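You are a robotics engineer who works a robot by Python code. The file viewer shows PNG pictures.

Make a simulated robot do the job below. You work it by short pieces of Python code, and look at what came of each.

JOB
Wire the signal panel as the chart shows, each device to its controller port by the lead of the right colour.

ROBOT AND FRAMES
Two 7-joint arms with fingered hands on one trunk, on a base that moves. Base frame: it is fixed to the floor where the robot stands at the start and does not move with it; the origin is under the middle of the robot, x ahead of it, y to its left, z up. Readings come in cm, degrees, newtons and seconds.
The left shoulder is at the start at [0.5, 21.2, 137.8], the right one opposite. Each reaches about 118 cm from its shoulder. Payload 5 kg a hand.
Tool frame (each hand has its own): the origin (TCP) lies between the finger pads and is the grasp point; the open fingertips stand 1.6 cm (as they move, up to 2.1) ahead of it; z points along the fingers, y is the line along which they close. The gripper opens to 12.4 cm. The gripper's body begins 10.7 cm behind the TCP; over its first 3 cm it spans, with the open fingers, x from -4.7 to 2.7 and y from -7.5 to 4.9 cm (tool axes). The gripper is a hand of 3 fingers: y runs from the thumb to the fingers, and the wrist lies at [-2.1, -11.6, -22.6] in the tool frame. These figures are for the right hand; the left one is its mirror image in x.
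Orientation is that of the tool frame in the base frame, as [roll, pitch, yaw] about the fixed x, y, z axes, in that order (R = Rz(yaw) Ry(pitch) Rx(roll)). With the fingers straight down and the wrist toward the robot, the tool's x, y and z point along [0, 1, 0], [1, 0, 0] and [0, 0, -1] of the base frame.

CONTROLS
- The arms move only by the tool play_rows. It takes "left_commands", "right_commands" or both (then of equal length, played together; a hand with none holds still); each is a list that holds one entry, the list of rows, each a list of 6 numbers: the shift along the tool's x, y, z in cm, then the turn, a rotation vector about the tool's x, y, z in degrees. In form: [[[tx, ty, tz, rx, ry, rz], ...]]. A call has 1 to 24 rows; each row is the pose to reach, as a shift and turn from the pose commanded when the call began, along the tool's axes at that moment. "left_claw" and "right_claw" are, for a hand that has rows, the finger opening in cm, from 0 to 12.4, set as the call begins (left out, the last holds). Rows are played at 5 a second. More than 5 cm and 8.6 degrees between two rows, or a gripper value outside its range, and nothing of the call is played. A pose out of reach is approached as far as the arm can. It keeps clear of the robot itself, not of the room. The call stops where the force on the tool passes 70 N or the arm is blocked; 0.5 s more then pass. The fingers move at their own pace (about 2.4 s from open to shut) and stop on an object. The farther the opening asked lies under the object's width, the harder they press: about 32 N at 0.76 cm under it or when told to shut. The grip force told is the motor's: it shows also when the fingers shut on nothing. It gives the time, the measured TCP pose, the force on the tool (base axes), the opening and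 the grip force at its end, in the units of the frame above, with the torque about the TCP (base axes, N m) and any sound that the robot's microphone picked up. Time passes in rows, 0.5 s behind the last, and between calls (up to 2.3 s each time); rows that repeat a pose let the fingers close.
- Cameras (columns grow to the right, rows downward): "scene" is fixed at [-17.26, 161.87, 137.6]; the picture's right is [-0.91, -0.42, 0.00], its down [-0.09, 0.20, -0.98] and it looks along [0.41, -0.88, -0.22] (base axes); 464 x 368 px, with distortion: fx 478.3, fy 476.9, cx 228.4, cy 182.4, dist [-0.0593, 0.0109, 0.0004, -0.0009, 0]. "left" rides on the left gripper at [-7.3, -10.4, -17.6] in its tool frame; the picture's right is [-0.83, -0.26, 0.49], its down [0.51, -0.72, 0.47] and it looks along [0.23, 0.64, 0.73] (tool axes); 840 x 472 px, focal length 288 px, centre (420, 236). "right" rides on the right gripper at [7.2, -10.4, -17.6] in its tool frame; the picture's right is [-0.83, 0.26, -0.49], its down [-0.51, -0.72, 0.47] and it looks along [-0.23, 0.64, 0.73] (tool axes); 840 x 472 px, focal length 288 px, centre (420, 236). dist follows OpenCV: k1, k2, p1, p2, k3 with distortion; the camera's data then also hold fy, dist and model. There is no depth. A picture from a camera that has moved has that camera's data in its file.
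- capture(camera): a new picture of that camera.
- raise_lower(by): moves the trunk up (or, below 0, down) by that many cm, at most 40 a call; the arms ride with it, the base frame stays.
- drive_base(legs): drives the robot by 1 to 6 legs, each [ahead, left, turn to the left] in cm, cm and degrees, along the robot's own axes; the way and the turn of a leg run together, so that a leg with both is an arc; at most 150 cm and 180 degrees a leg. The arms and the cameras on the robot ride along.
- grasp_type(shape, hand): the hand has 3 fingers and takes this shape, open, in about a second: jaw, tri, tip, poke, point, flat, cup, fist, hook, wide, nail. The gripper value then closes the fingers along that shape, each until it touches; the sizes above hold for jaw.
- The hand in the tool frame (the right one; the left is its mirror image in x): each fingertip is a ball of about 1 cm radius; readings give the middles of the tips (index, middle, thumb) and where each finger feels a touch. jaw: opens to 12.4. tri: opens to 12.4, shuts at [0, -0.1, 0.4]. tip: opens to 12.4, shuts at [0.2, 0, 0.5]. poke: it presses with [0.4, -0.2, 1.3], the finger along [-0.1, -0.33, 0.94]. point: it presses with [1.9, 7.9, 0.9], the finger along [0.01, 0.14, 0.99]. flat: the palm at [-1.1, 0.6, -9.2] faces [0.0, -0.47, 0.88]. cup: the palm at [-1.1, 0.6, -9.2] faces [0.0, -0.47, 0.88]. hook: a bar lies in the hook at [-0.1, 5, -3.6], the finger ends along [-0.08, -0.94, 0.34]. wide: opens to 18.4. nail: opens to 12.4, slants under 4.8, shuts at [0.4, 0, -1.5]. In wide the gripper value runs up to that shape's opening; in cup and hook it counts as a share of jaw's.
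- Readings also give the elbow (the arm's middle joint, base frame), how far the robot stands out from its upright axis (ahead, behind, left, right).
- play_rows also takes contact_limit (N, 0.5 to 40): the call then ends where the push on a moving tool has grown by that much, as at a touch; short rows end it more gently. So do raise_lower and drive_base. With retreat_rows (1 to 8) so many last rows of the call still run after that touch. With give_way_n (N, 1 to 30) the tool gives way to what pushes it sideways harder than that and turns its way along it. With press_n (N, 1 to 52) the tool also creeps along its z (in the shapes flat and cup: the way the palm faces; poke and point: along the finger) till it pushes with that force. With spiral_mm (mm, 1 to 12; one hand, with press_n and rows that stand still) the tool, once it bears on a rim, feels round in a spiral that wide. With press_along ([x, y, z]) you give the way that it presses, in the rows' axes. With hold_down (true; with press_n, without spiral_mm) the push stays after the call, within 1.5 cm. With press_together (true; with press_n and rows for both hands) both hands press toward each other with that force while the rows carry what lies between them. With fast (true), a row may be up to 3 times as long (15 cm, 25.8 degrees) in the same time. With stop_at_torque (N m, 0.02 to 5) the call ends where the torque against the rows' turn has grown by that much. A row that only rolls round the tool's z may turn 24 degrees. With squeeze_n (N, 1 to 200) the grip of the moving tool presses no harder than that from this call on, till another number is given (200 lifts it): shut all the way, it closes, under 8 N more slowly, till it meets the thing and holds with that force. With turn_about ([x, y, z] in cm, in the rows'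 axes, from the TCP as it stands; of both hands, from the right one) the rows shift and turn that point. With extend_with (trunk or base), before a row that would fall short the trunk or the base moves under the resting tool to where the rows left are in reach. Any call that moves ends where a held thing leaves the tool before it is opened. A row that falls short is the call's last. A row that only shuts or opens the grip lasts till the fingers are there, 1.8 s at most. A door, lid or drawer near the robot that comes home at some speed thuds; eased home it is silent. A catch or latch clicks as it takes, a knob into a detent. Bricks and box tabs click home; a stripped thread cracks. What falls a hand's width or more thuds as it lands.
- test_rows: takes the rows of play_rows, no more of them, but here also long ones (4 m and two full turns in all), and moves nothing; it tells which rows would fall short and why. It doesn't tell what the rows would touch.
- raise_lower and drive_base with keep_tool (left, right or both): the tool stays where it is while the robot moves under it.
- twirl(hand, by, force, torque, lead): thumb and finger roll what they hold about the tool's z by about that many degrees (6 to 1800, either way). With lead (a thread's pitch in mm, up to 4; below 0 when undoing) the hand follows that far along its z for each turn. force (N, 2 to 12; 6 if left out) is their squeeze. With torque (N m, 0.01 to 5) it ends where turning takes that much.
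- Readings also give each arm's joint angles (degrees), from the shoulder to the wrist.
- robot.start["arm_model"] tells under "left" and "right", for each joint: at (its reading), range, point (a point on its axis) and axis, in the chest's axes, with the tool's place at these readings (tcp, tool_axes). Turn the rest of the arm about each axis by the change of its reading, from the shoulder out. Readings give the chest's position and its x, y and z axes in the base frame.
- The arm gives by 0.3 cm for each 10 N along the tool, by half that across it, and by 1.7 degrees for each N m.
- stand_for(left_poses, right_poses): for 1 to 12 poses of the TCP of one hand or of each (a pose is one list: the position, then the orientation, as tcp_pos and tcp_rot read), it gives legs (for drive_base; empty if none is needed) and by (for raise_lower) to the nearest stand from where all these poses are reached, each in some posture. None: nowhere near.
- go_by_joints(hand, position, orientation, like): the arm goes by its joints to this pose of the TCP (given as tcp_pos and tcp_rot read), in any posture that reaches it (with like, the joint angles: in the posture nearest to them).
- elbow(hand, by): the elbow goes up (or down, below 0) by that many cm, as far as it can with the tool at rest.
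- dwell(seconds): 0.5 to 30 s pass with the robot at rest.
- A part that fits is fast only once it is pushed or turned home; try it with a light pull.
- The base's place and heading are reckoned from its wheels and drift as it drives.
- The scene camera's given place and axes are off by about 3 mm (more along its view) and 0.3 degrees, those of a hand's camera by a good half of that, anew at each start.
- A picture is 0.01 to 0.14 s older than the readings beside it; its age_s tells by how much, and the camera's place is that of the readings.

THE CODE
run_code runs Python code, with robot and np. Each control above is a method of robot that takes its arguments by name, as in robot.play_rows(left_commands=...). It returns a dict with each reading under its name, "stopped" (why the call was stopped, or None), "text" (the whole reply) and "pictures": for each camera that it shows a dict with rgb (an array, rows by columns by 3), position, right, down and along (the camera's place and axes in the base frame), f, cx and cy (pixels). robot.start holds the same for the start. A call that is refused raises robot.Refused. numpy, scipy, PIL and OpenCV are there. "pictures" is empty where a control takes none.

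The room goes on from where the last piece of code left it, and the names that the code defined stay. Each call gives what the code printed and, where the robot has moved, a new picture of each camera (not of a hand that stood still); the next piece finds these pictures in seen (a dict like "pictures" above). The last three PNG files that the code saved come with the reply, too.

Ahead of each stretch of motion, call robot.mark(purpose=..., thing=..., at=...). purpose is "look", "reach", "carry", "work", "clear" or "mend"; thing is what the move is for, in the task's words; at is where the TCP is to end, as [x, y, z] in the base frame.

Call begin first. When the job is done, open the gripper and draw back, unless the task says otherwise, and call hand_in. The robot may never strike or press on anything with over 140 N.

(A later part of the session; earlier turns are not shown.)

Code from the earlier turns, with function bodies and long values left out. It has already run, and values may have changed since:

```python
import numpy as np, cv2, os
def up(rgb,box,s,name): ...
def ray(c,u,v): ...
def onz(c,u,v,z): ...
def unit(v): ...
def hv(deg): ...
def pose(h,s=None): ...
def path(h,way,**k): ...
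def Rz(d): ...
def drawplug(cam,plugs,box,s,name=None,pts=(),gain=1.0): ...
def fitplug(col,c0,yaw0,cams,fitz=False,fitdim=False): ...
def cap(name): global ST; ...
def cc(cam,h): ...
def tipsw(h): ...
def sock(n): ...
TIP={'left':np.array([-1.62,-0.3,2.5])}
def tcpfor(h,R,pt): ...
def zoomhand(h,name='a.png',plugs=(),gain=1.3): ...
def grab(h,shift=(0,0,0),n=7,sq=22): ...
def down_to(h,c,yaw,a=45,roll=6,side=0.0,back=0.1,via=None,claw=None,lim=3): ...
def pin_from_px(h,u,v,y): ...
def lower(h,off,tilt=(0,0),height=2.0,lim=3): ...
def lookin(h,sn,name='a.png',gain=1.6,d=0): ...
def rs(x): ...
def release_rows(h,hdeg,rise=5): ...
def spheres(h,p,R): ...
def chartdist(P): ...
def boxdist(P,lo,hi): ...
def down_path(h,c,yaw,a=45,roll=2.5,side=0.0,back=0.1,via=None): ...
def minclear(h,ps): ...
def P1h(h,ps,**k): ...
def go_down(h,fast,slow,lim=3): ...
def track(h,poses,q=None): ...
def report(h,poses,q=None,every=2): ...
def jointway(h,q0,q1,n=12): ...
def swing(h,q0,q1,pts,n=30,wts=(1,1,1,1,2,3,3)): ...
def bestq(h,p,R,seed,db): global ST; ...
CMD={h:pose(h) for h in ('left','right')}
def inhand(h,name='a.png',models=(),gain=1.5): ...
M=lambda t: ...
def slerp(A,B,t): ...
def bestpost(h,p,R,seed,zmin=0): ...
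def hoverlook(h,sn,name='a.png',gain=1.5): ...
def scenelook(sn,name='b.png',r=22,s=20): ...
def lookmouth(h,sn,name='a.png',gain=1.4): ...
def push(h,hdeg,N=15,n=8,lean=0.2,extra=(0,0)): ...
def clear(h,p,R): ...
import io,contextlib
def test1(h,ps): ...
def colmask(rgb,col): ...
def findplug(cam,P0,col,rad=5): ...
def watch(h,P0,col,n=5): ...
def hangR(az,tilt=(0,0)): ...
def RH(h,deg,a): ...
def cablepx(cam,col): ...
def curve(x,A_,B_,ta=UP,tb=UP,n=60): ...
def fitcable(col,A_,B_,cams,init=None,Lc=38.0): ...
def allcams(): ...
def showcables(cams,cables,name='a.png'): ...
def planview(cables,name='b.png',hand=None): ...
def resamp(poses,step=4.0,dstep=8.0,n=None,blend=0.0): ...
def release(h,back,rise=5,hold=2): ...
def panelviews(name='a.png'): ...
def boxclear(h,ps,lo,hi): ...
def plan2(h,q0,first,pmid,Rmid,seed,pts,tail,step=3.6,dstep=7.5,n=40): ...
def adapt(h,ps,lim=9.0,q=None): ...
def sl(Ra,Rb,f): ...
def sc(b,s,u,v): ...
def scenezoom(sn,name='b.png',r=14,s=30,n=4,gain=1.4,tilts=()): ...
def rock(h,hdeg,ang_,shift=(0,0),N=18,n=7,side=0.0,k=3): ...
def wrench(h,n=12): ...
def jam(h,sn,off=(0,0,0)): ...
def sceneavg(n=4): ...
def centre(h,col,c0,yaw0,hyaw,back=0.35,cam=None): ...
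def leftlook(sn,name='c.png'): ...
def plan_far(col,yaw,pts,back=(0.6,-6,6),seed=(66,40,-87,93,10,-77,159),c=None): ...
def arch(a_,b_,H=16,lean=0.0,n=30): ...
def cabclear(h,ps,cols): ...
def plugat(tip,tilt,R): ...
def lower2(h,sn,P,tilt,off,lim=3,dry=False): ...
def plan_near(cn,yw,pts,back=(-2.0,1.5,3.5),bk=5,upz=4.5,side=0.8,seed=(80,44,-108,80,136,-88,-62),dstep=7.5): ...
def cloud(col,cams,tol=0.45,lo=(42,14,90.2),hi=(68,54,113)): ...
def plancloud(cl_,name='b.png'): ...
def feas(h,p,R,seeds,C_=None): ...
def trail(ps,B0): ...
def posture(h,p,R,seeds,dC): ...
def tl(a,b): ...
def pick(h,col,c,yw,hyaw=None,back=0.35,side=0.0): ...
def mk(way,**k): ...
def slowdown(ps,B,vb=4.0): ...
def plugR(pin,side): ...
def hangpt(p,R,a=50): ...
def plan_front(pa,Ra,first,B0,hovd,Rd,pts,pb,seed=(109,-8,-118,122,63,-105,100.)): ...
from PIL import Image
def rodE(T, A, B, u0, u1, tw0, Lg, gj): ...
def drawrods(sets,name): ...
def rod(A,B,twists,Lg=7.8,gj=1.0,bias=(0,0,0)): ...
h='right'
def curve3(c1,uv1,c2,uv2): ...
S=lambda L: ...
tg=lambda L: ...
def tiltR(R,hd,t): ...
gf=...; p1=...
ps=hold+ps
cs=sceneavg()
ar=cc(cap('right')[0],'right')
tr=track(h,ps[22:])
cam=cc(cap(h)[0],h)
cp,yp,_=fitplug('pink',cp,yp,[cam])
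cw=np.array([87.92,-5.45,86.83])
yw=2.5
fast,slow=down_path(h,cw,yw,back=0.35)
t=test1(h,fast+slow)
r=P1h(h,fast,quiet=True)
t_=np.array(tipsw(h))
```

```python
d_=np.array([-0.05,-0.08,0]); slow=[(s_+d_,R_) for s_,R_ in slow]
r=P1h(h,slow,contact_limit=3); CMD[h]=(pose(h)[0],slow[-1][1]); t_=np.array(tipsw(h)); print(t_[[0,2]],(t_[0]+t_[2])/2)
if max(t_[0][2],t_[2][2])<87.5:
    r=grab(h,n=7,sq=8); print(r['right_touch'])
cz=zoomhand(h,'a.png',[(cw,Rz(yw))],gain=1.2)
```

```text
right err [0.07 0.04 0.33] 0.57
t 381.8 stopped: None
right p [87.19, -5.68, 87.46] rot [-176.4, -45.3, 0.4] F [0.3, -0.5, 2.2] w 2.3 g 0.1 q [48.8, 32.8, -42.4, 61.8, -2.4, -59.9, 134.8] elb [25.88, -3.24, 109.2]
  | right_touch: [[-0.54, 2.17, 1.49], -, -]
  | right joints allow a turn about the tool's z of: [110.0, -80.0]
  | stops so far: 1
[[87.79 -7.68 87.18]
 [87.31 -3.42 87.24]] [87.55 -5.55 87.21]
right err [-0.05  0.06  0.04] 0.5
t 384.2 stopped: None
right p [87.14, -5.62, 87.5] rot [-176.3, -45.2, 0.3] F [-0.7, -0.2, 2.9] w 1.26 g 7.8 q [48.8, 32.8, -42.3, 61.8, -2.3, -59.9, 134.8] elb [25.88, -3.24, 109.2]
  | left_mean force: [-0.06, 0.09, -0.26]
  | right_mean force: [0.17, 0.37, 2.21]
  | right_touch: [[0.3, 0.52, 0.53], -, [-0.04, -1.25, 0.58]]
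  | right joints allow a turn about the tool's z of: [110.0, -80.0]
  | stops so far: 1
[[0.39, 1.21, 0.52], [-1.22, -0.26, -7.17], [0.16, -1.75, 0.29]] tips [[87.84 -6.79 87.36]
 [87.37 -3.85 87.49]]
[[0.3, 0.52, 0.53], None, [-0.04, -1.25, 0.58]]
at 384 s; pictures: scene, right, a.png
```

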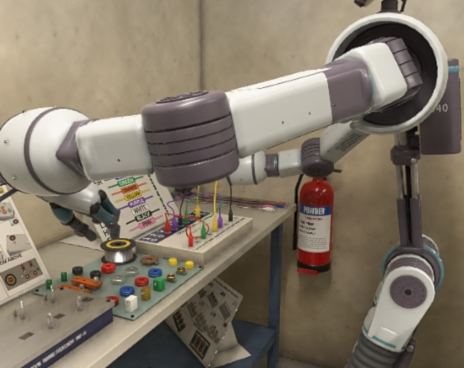

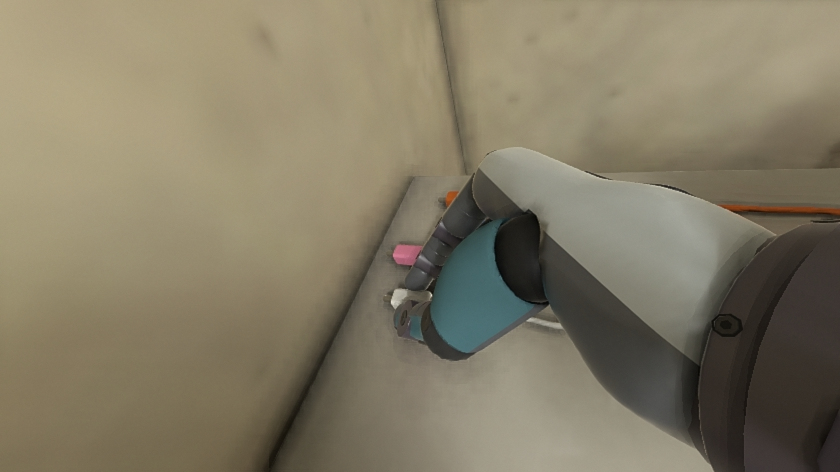

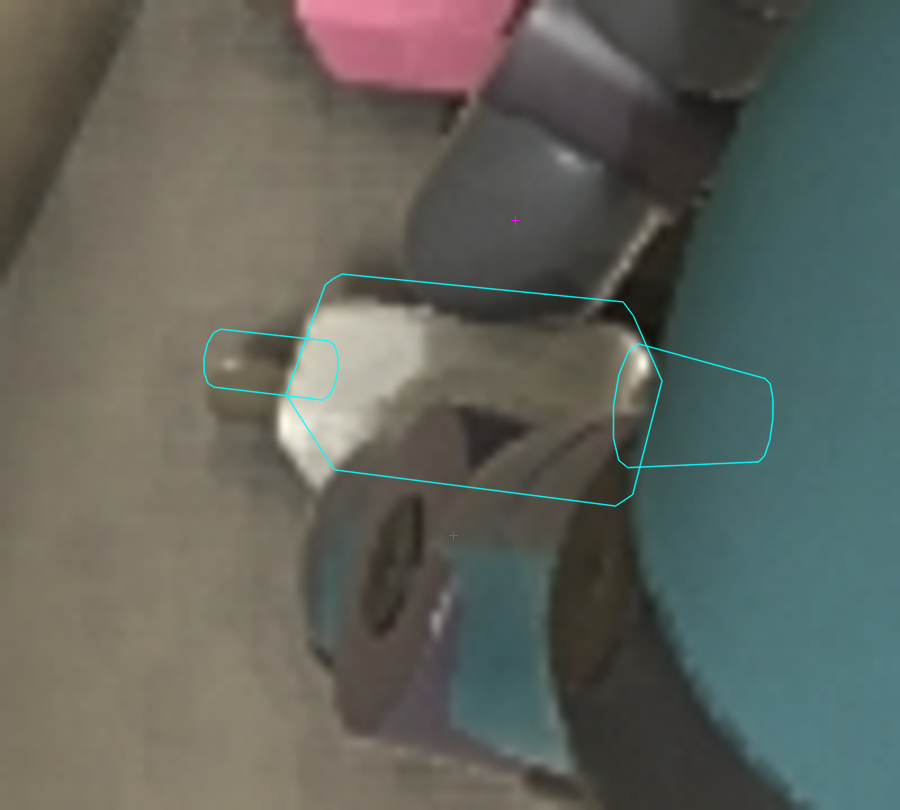

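```python
p,R=CMD[h]; TIP[h]=np.array([1.7,-0.5,2.7])
Rd=RH(h,104,45); hovd=tcpfor(h,Rd,sock('d7')+[0,0,1.7]); print(hovd)
first=[(p+[0,0,3],R)]; pa=np.array([83,-4,106.])
ps=plan_front(pa,R,first,(44.9,-6.1,86.8),hovd,Rd,[(66,2,110),(50,10,106),(41,19,101)],np.array([39.5,25.5,97.5]),seed=(95,20,-115,130,40,-100,110.))
for c_ in ('black','yellow','purple'): print(c_,cabclear(h,ps,[c_]))
```

```text
[47.97 28.38 94.81]
0 True [87. -6. 89.] [ 49.  34. -42.  64.  -1. -62. 134.] 2 E [ 26.  -4. 109.] W [ 69.   4. 104.] B [45. -6. 87.]
2 True [85. -5. 97.] [ 49.  38. -40.  75.   2. -70. 131.] 5 E [ 25.  -7. 111.] W [ 67.   5. 112.] B [45. -6. 87.]
4 True [ 83.  -4. 104.] [ 50.  41. -39.  84.   6. -78. 128.] 4 E [ 24.  -9. 113.] W [ 65.   6. 119.] B [46. -6. 87.]
6 True [ 78.  -2. 107.] [ 49.  47. -41.  96.   7. -84. 121.] 6 E [ 21. -13. 114.] W [ 60.   8. 122.] B [46. -6. 87.]
8 True [ 72.   0. 109.] [ 48.  53. -44. 108.   8. -89. 113.] 6 E [ 18. -16. 117.] W [ 53.  10. 124.] B [46. -6. 87.]
10 True [ 65.   3. 109.] [ 48.  58. -47. 119.  10. -94. 104.] 5 E [ 16. -19. 119.] W [ 47.  12. 125.] B [46. -6. 87.]
12 True [ 58.   6. 108.] [  48.   60.  -51.  128.   12. -100.   97.] 4 E [ 15. -20. 120.] W [ 41.  15. 125.] B [46. -6. 87.]
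14 True [ 51.   9. 106.] [  48.   60.  -55.  134.   13. -106.   88.] 4 E [ 15. -20. 120.] W [ 37.  19. 125.] B [46. -6. 87.]
16 True [ 47.  13. 104.] [  50.   57.  -61.  138.   12. -111.   79.] 5 E [ 17. -18. 118.] W [ 33.  23. 123.] B [46. -6. 87.]
18 False [ 44.  16. 103.] [  52.   54.  -69.  140.   10. -115.   69.] 5 E [ 19. -16. 117.] W [ 31.  27. 122.] B [46. -6. 87.]
19 False [ 43.  18. 102.] [  58.   53.  -78.  140.   10. -115.   69.] 9 E [ 21. -15. 119.] W [ 29.  28. 121.] B [46. -6. 87.]
20 False [ 42.  19. 101.] [  68.   51.  -90.  141.   14. -115.   72.] 12 E [ 25. -15. 122.] W [ 29.  30. 120.] B [46. -6. 87.]
21 False [ 41.  20. 101.] [  77.   49. -102.  141.   17. -115.   76.] 12 E [ 28. -13. 126.] W [ 28.  31. 119.] B [46. -6. 87.]
22 False [ 41.  21. 100.] [  83.   45. -110.  140.   20. -115.   79.] 9 E [ 31. -11. 128.] W [ 27.  32. 118.] B [46. -6. 87.]
23 False [40. 23. 99.] [  88.   39. -117.  139.   22. -115.   80.] 7 E [ 34.  -7. 130.] W [ 26.  34. 117.] B [46. -6. 87.]
24 False [40. 26. 98.] [  90.   33. -122.  137.   23. -115.   81.] 7 E [ 38.  -3. 131.] W [ 26.  37. 115.] B [46. -6. 87.]
26 True [46. 28. 95.] [  90.   29. -121.  128.   24. -109.   77.] 5 E [ 39.  -0. 131.] W [ 31.  40. 113.] B [46. -6. 87.]
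28 every row is in reach | every row is in reach {'chart': (8.8, 23, 0), 'wall': (4.0, 6, 0), 'panel': (3.1, 6, 27), 'table': (1.8, 6, 0)}
black [23.2, 22.6, 22.1, 21.9, 22.2, 21.3, 19.8, 18.6, 17.9, 17.6, 17.5, 15.4, 13.7, 12.7, 12.1, 10.6, 9.6, 8.7, 6.3, 4.4, 3.3, 2.6, 2.1, 1.5, 3.4, 4.2, 3.8, 3.0]
yellow [16.6, 16.9, 17.4, 18.2, 19.4, 19.2, 18.5, 18.0, 18.0, 18.4, 17.2, 15.6, 14.3, 13.6, 13.5, 13.6, 13.2, 11.3, 9.9, 8.9, 8.2, 7.5, 6.6, 5.7, 4.4, 1.1, -1.6, -0.8]
purple [21.2, 21.5, 22.2, 23.3, 24.9, 24.9, 24.1, 23.4, 23.2, 23.3, 23.2, 20.7, 18.3, 16.3, 14.7, 13.4, 12.4, 11.6, 9.8, 8.1, 6.8, 5.8, 4.8, 3.8, 2.3, 0.8, 0.3, 0.8]
at 384 s; pictures: scene
```

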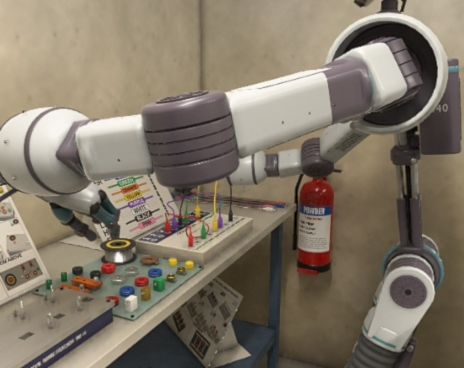

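```python
Rd=RH(h,108,45); hovd=tcpfor(h,Rd,sock('d7')+[0,0,1.7]); pa=np.array([83.5,-4,107.5])
with contextlib.redirect_stdout(io.StringIO()):
    ps=plan_front(pa,R,first,(44.9,-6.1,86.8),hovd,Rd,[(66,2,110),(51,10,106),(41.5,19,100.5)],np.array([40,25.5,97.]),seed=(90,30,-120,135,25,-108,80.))
tr=track(h,ps); print(len(ps),[i for i,t in enumerate(tr) if not t['ok']],test1(h,ps[:24]),'|',test1(h,ps[1::2]),minclear(h,ps),cabclear(h,ps[-10:],['black']))
robot.mark(purpose='carry',thing='white lead plug to LAMP socket',at=[float(x) for x in hovd-[0,0,2.7]])
r=P1h(h,[(p+[0,0,0.3],R)]+ps[:4],rc=0,squeeze_n=20); print(r['right_fingertips'],r['right_touch']); inhand(h,'a.png',gain=1.2)
```

```text
26 [21, 22, 23] every row is in reach | every row is in reach {'chart': (8.8, 23, 0), 'wall': (4.0, 6, 0), 'panel': (3.1, 6, 25), 'table': (1.9, 6, 0)} [9.7, 8.0, 5.4, 3.3, 2.0, 1.0, 3.1, 4.4, 4.0, 2.9]
right err [-0.    0.14 -0.2 ] 0.22
t 385.7 stopped: None
right p [84.88, -4.48, 100.83] rot [-176.5, -45.1, 0.3] F [0.3, -0.2, 0.1] w 1.06 g 8.8 q [50.2, 38.8, -39.2, 78.9, 3.7, -74.1, 128.9] elb [24.84, -7.44, 111.69]
  | right_touch: [[0.25, 0.47, 0.47], -, [0.08, -0.88, 0.34]]
  | right joints allow a turn about the tool's z of: [140.0, -360.0]
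  | stops so far: 1
[[0.39, 1.21, 0.52], [-1.18, -0.29, -7.18], [0.04, -1.68, 0.28]] [[0.25, 0.47, 0.47], None, [0.08, -0.88, 0.34]]
at 386 s; pictures: scene, right, a.png
```

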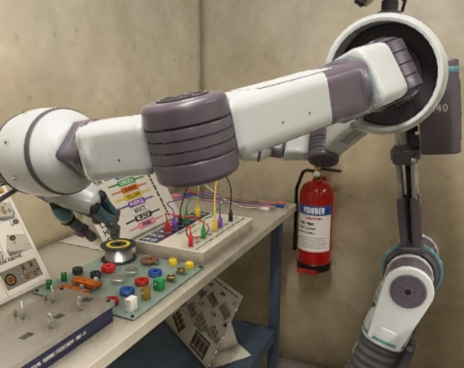

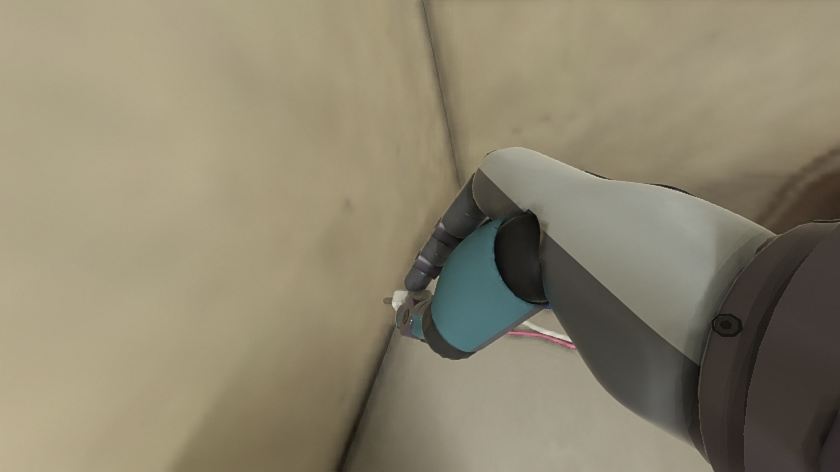

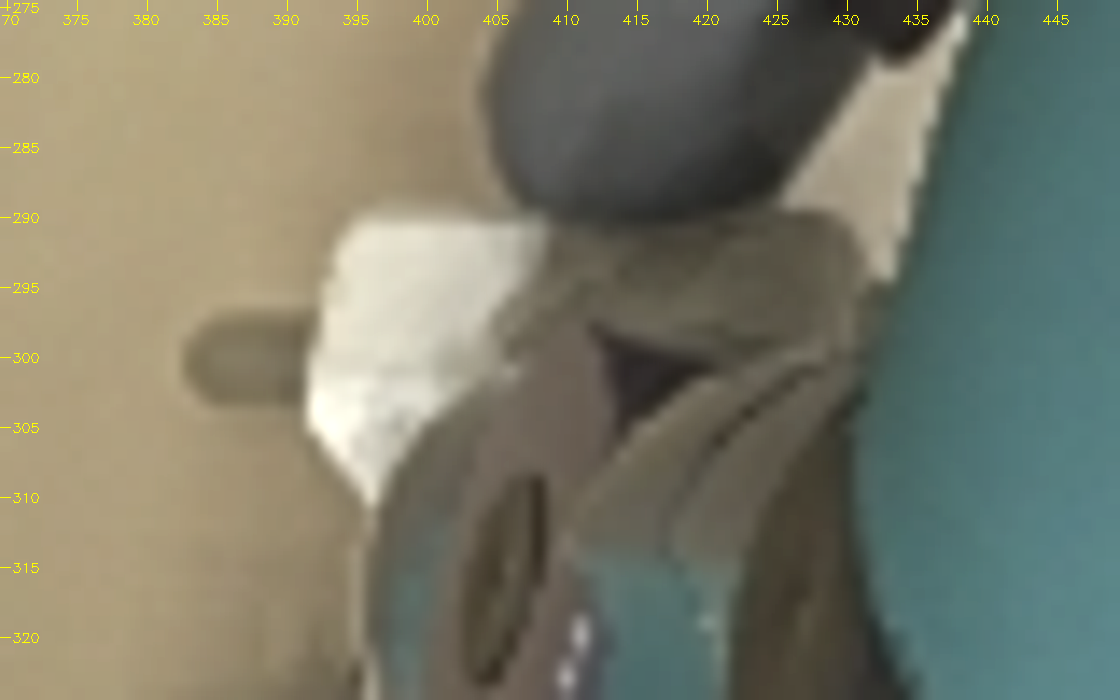

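```python
print(np.round([x[0] for x in ps[-6:]],1)); t=test1(h,ps[4:24]); print(t); assert 'every row' in t
r=P1h(h,ps[4:24],rc=0,squeeze_n=20); print(r['right_fingertips'],r['right_touch'])
cs=sceneavg(); up(cs['rgb'],(150,170,300,260),7,'b.png'); cl=cc(cap('left')[0],'left'); up(cl['rgb'],(300,340,440,472),7,'c.png'); inhand(h,'a.png',gain=1.2)
```

```text
[[ 41.6  20.1 100. ]
 [ 40.8  22.3  98.7]
 [ 40.3  24.9  97.4]
 [ 42.3  27.9  96.3]
 [ 46.   28.4  95.3]
 [ 47.9  28.4  94.8]]
every row is in reach
right err [ 0.18  0.28 -0.25] 0.56
t 392.0 stopped: None
right p [42.43, 28.2, 96.01] rot [-179.6, 45.3, 107.9] F [-0.2, -0.4, -0.4] w 1.21 g 9.3 q [79.4, 34.1, -111.9, 133.3, 14.2, -114.5, 66.2] elb [35.37, -3.77, 124.42]
  | right_touch: [[0.35, 0.58, 0.44], -, [0.23, -0.87, 0.32]]
  | right joints allow a turn about the tool's z of: [0.0, -270.0]
  | stops so far: 1
[[0.39, 1.21, 0.52], [-1.18, -0.29, -7.18], [0.21, -1.68, 0.28]] [[0.35, 0.58, 0.44], None, [0.23, -0.87, 0.32]]
at 393 s; pictures: scene, right, b.png, c.png, a.png
```

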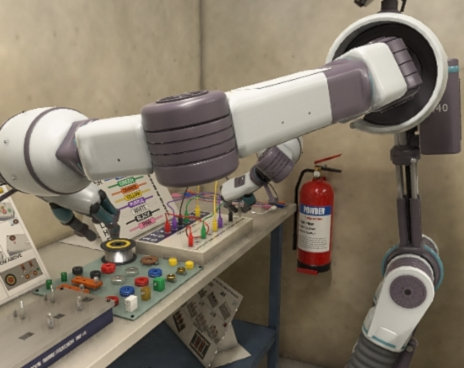

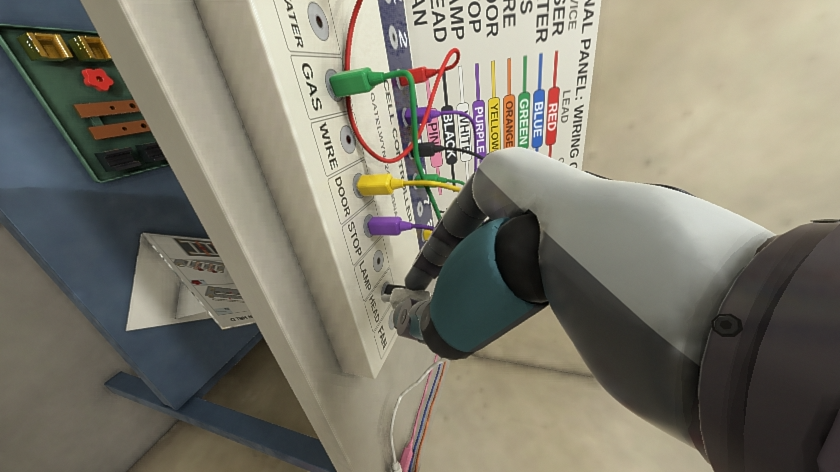

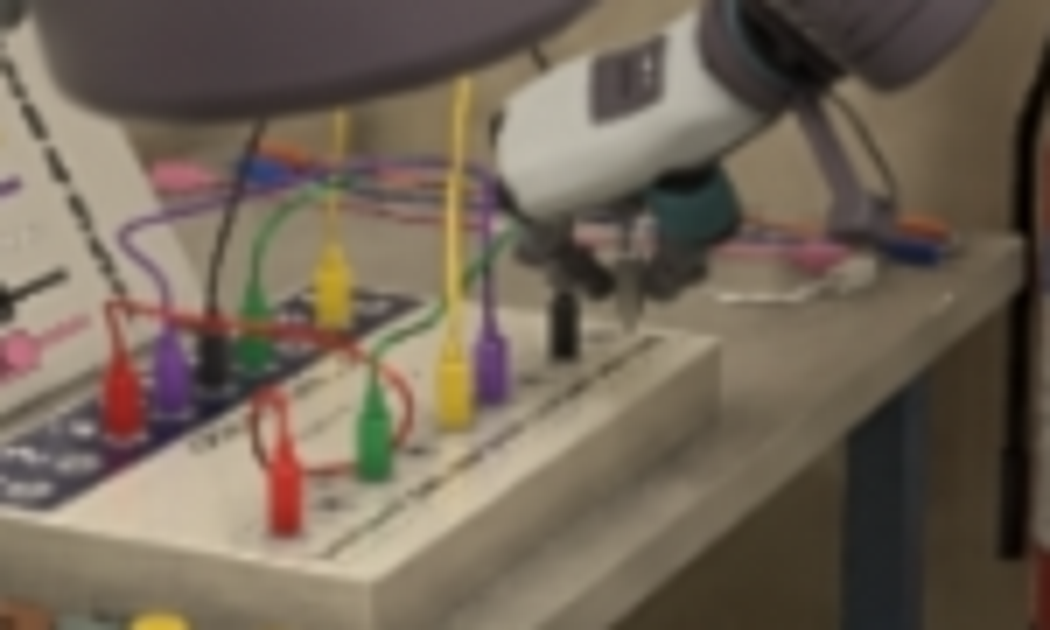

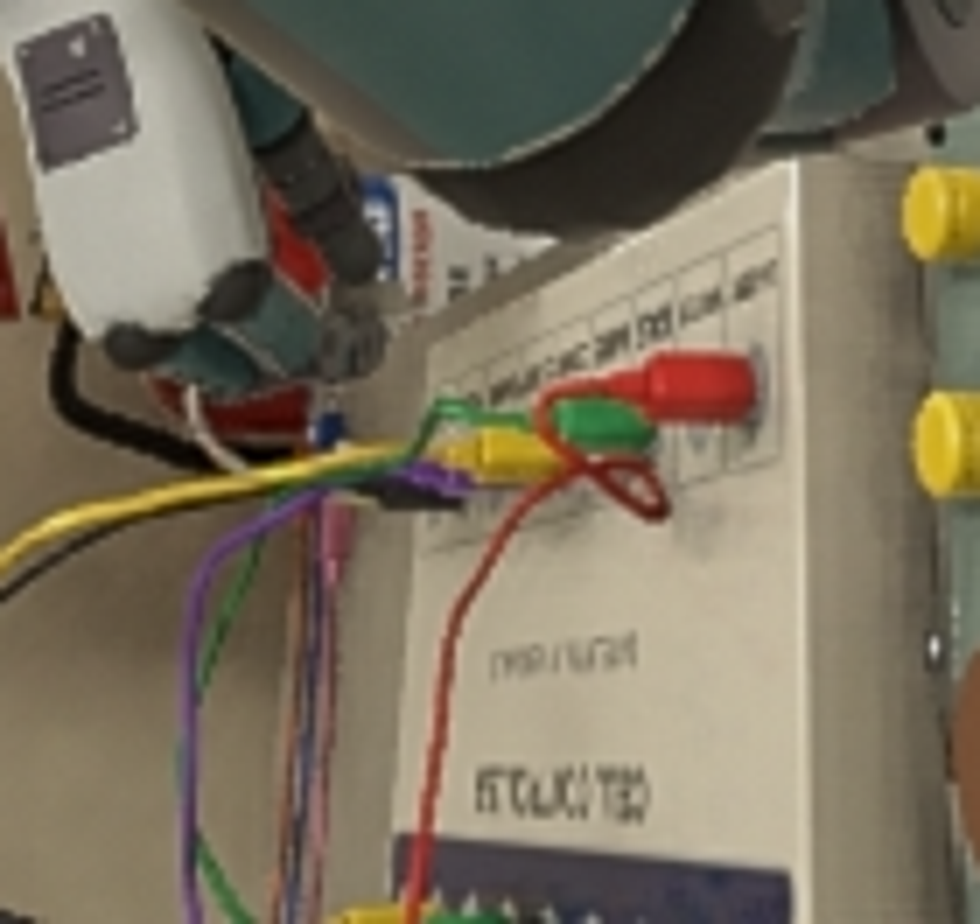

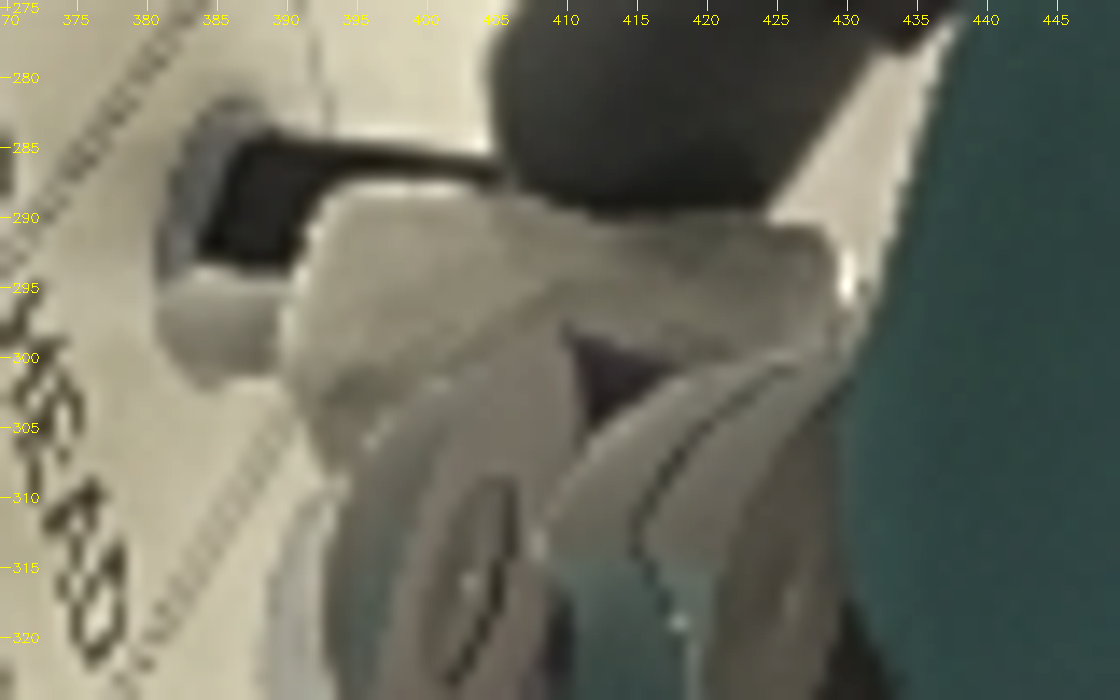

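```python
ps_=path(h,[(hovd+[0,0,0.1],Rd)],step=2.2); ps_.append(ps_[-1])
r=P1h(h,ps_,rc=0,squeeze_n=22); print(r['right_fingertips'],r['right_touch'])
cam,c=hoverlook(h,'d7',gain=1.2); cs,b=scenezoom('d7'); cl,bl=leftlook('d7')
```

```text
right err [-0.06 -0.03  0.19] 0.1
t 395.3 stopped: None
right p [47.85, 28.37, 95.1] rot [180.0, 45.0, 108.1] F [-1.9, -0.5, 0.1] w 1.02 g 9.8 q [80.7, 34.4, -110.8, 127.0, 14.7, -107.4, 63.5] elb [35.59, -3.69, 125.17]
  | right_touch: [[0.1, 0.4, 0.48], -, [0.1, -0.97, 0.32]]
  | right joints allow a turn about the tool's z of: [10.0, -260.0]
  | stops so far: 1
[[0.23, 1.06, 0.45], [-1.18, -0.29, -7.18], [-0.05, -1.71, 0.27]] [[0.1, 0.4, 0.48], None, [0.1, -0.97, 0.32]]
reloc [('c2', [0.07, -0.33]), ('c7', [-0.01, -0.39]), ('d4', [-0.02, -0.36]), ('d7', [-0.03, -0.39]), ('d9', [-0.04, -0.41])] [ 0.07  0.34 -0.04 -0.03  0.01  0.04] 0.10335278993210295
no sockets
at 395 s; pictures: scene, right, a.png, b.png, c.png
```

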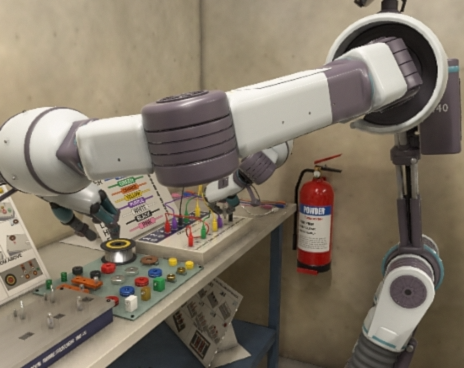

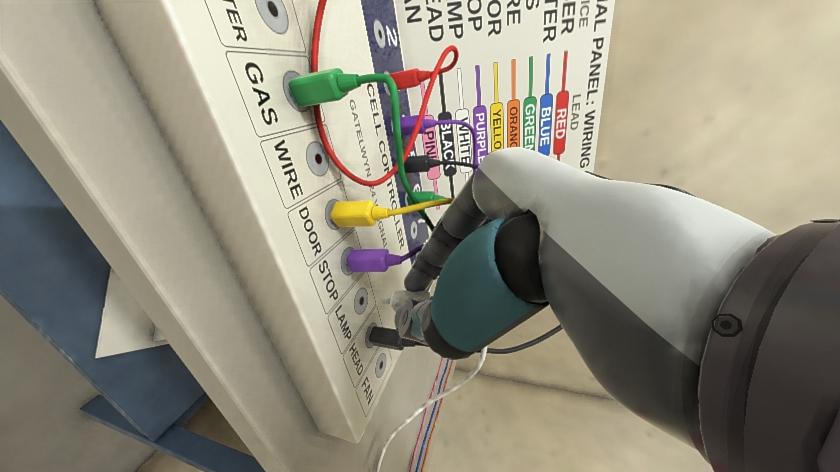

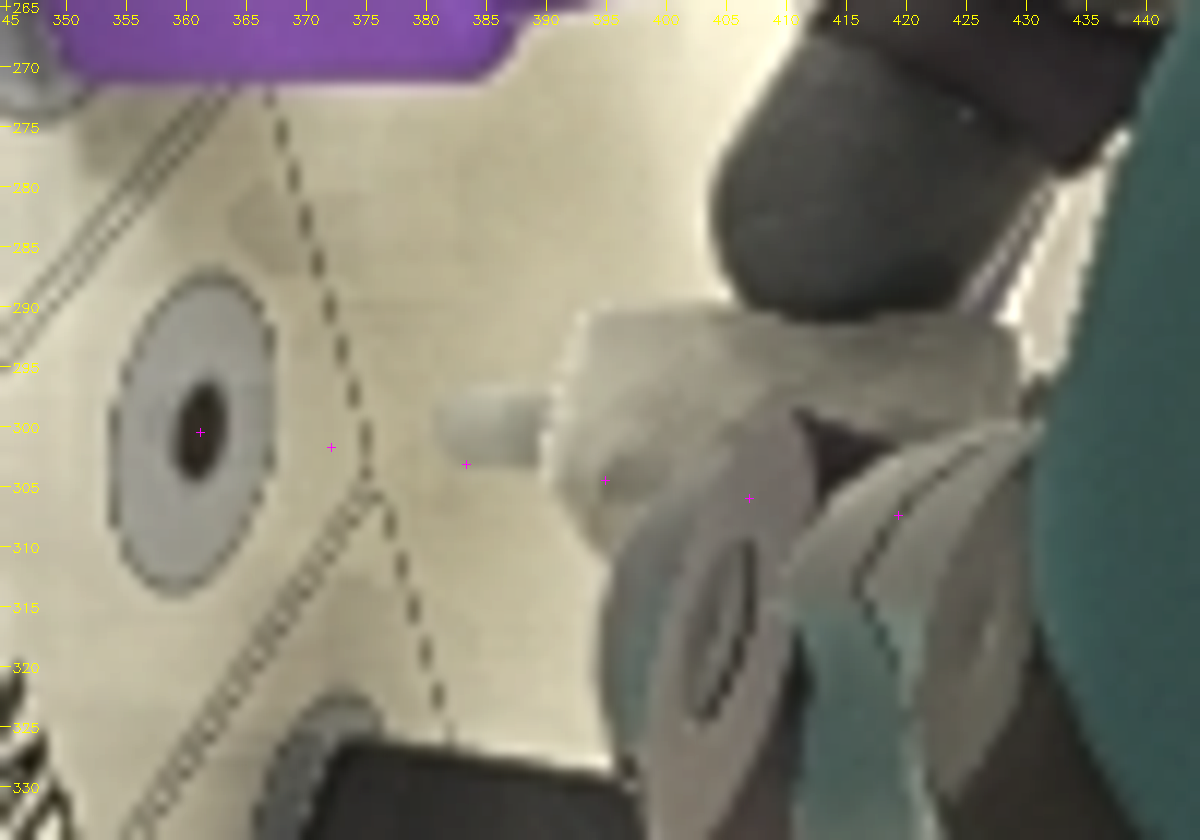

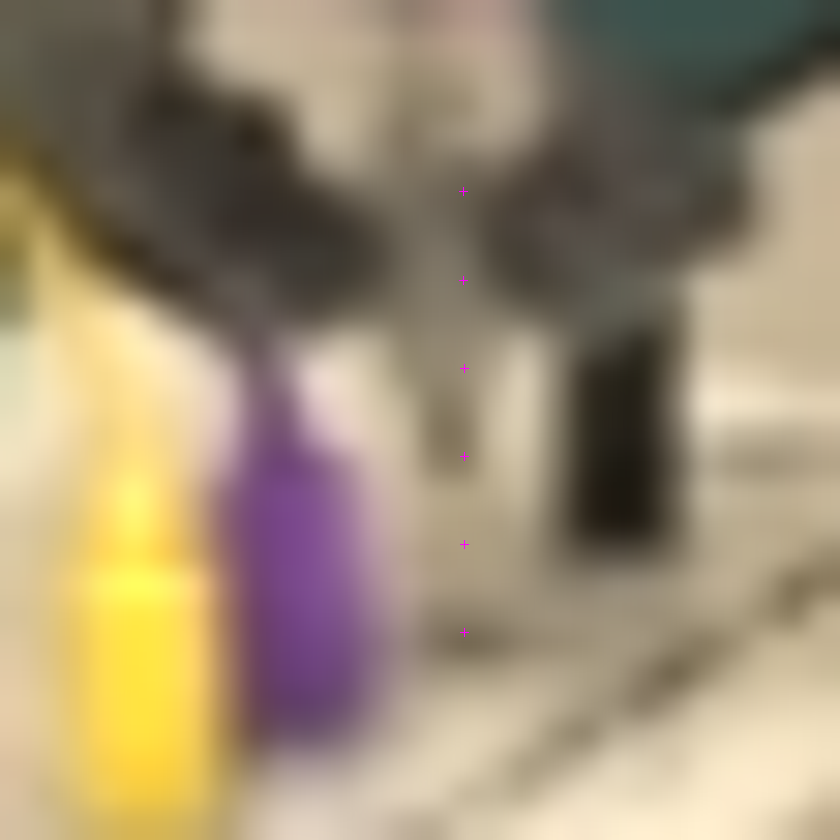

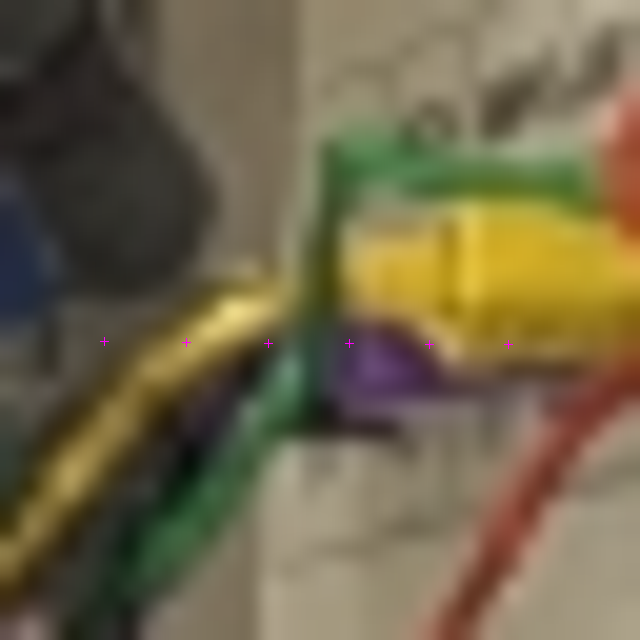

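```python
def pinfit(h,sn,c,uv,tilts,belly,hd,cs=None,b=None,box=(372,278,440,315),gain=1.3):
    """pin tip on the hand camera's ray, for a plug whose axis passes `belly` cm ahead of the fingertips' middle"""
    off=c['position']-cc(cap(h)[0],h)['position']; p,R=pose(h); t=np.array(tipsw(h)); m=(t[0]+t[2])/2+off; o,d=ray(c,*uv); ims=[];ims2=[];out=[]
    for tl_,be in zip(tilts,belly):
        ax=unit(np.array([np.tan(np.radians(tl_[0])),np.tan(np.radians(tl_[1])),1.])); mm=m-be*hv(hd)
        x=np.linalg.lstsq(np.column_stack([d,ax]),mm-o,rcond=None)[0]; Pt=o+d*x[0]; print(tl_,be,'pin',Pt-sock(sn),'len %.2f'%x[1],'miss',Pt+ax*x[1]-mm); out.append(Pt-sock(sn))
        mods=[plugat(Pt,tl_,R)]; ims.append(drawplug(c,mods,box,12,None,gain=gain))
        if cs is not None: ims2.append(drawplug(cs,mods,(b[0]+7,b[1],b[2]-7,b[3]-4),28,None))
    Image.fromarray(np.vstack(ims)).save('a.png')
    if ims2: Image.fromarray(np.hstack(ims2)).save('b.png')
    print('mid',m-sock(sn),'off',off); return out,off
o_,off=pinfit(h,'d7',c,(381.3,299.8),[(4,1.3),(6,-1.5),(2,4)],[0.55,0.55,0.55],108,cs,b)
```

```text
(4, 1.3) 0.55 pin [0.02 0.31 1.88] len 2.86 miss [ 0.03  0.03 -0.  ]
(6, -1.5) 0.55 pin [-0.1   0.42  1.96] len 2.79 miss [ 0.    0.01 -0.  ]
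(2, 4) 0.55 pin [0.14 0.2  1.8 ] len 2.95 miss [ 0.05  0.06 -0.01]
mid [0.02 0.86 4.74] off [ 0.07  0.34 -0.04]
at 395 s; pictures: a.png, b.png
```

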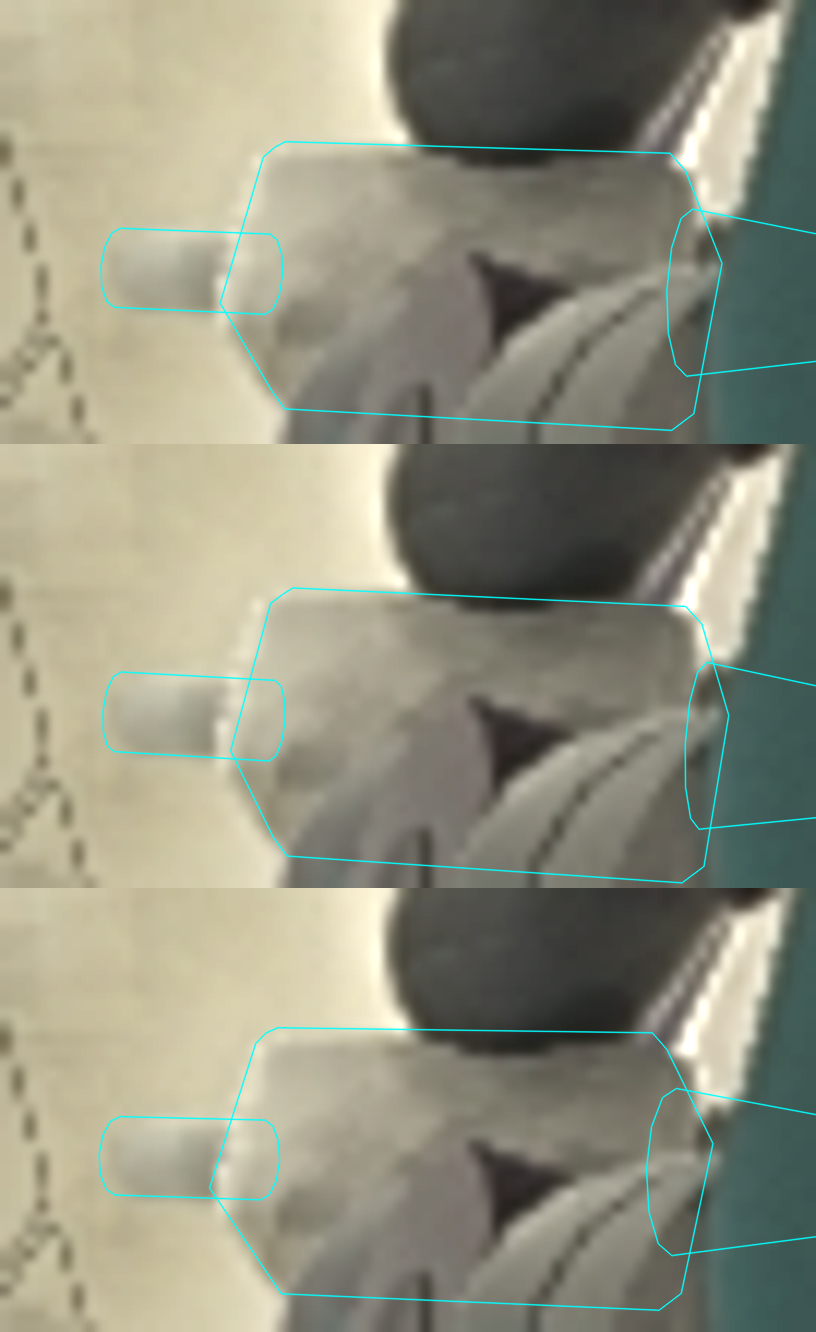

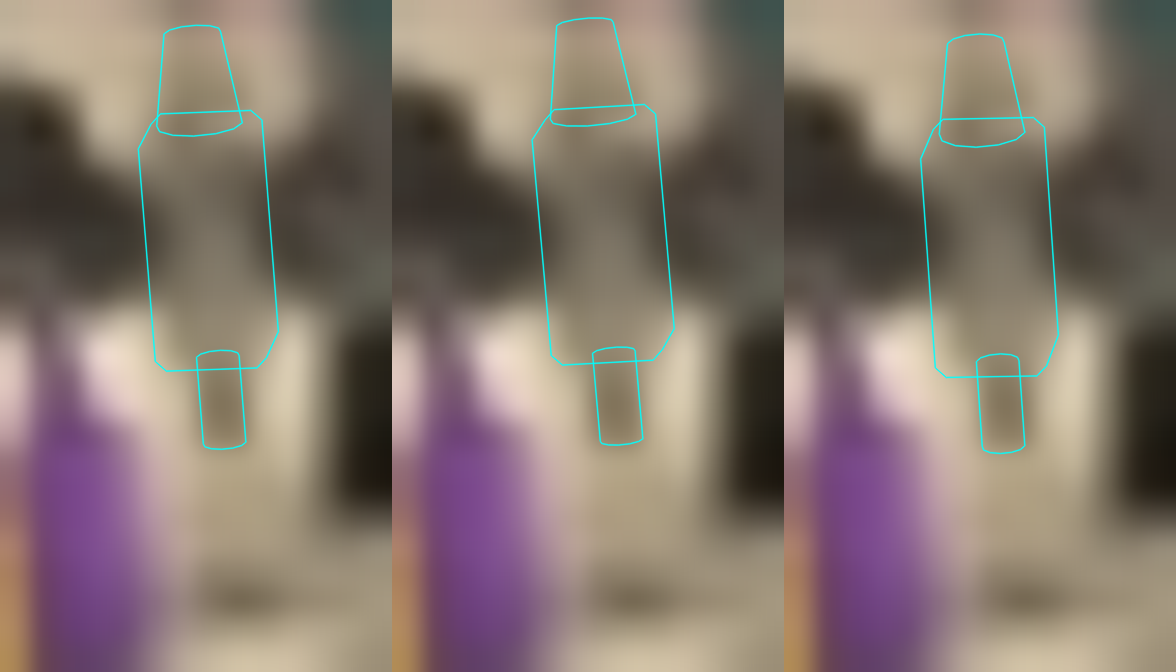

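```python
robot.mark(purpose='work',thing='white lead plug into LAMP socket',at=[47.7,28.0,92.1])
r=lower2(h,'d7',np.array([0.04,0.3,1.87]),(5.2,1.6),off,lim=3)
lookin(h,'d7',d=0.75,gain=1.3); scenezoom('d7',gain=1.3); jam(h,'d7',off); print(r['right_fingertips'])
```

```text
[ 1.74 -0.48  2.77] every row is in reach {'chart': (21.5, 11, 8), 'wall': (39.0, 11, 0), 'panel': (0.5, 0, 8), 'table': (4.5, 0, 8)}
right err [0.23 0.14 1.28] 0.58
t 397.0 stopped: stopped in row 5 (right hand): the force on the tool changed by as much as was asked; the commanded pose now lies on the row's line, as far along as the tool got
right p [47.75, 28.12, 93.54] rot [172.2, 44.3, 102.4] F [0.7, -0.4, 2.6] w 0.87 g 21.6 q [78.6, 34.9, -113.0, 127.1, 7.1, -107.8, 67.3] elb [34.91, -4.31, 123.78]
  | right_touch: [[0.46, 0.52, 0.53], -, [0.09, -0.89, 0.26]]
  | right joints allow a turn about the tool's z of: [10.0, -270.0]
  | stops so far: 1
  | stopped in row 5 (right hand): the force on the tool changed by as much as was asked; the commanded pose now lies on the row's line, as far along as the tool got
depth -0.28035235824096105
F [ 0.7 -0.4  2.6] T [ 6. -6. -1.] top pressed toward (N cm): [3.8 9.8]
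[[0.57, 1.07, 0.55], [-1.18, -0.29, -7.18], [-0.25, -1.58, 0.27]]
at 397 s; pictures: scene, right, a.png, b.png
```

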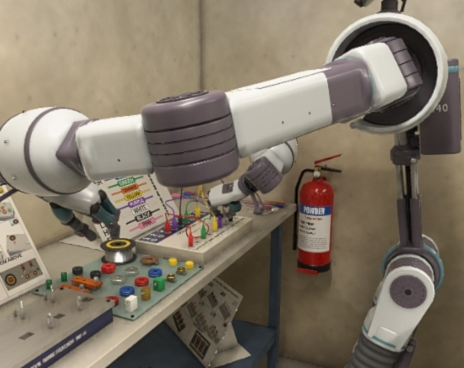

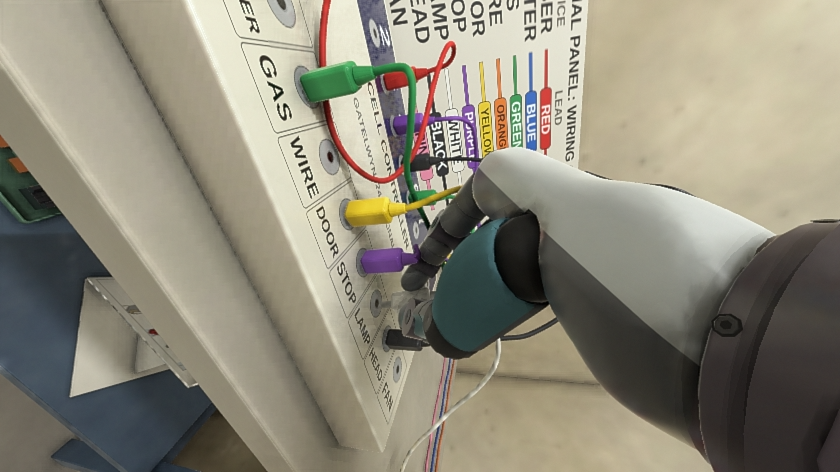

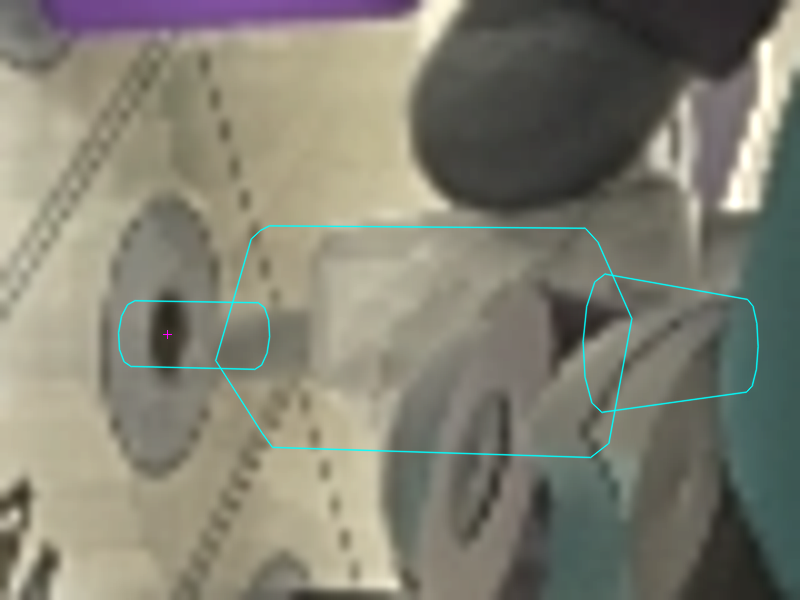

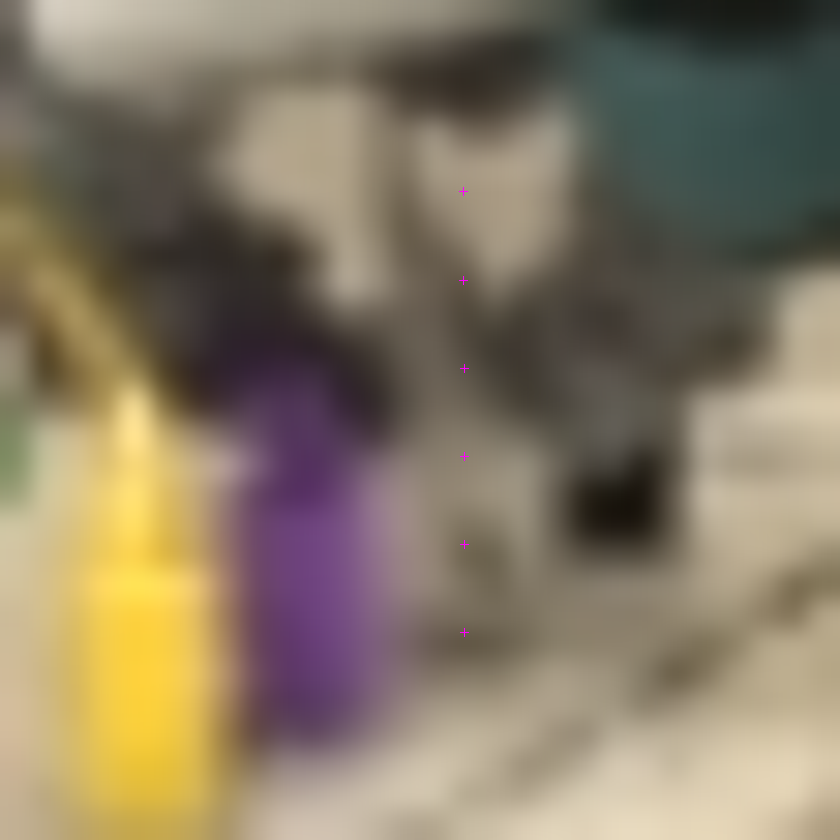

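```python
cam,c=hoverlook(h,'d7',name='c.png',gain=1.2); cs,b=scenezoom('d7',name=None,gain=1.3)
o_,off=pinfit(h,'d7',c,(380.7,304.6),[(9,3),(11,0),(7,6)],[0.6,0.6,0.6],103,cs,b,box=(370,280,440,318))
```

```text
reloc [('c7', [-0.19, -0.39]), ('d7', [-0.12, -0.4]), ('d9', [-0.14, -0.39])] [ 0.08  0.37  0.    0.02 -0.05  0.1 ] 0.07148235615255771
(9, 3) 0.6 pin [-0.21  0.03  0.46] len 2.68 miss [ 0.05  0.06 -0.01]
(11, 0) 0.6 pin [-0.33  0.13  0.53] len 2.63 miss [ 0.02  0.02 -0.  ]
(7, 6) 0.6 pin [-0.1  -0.08  0.39] len 2.74 miss [ 0.08  0.1  -0.02]
mid [0.02 0.69 3.12] off [0.08 0.37 0.  ]
at 397 s; pictures: c.png, a.png, b.png
```

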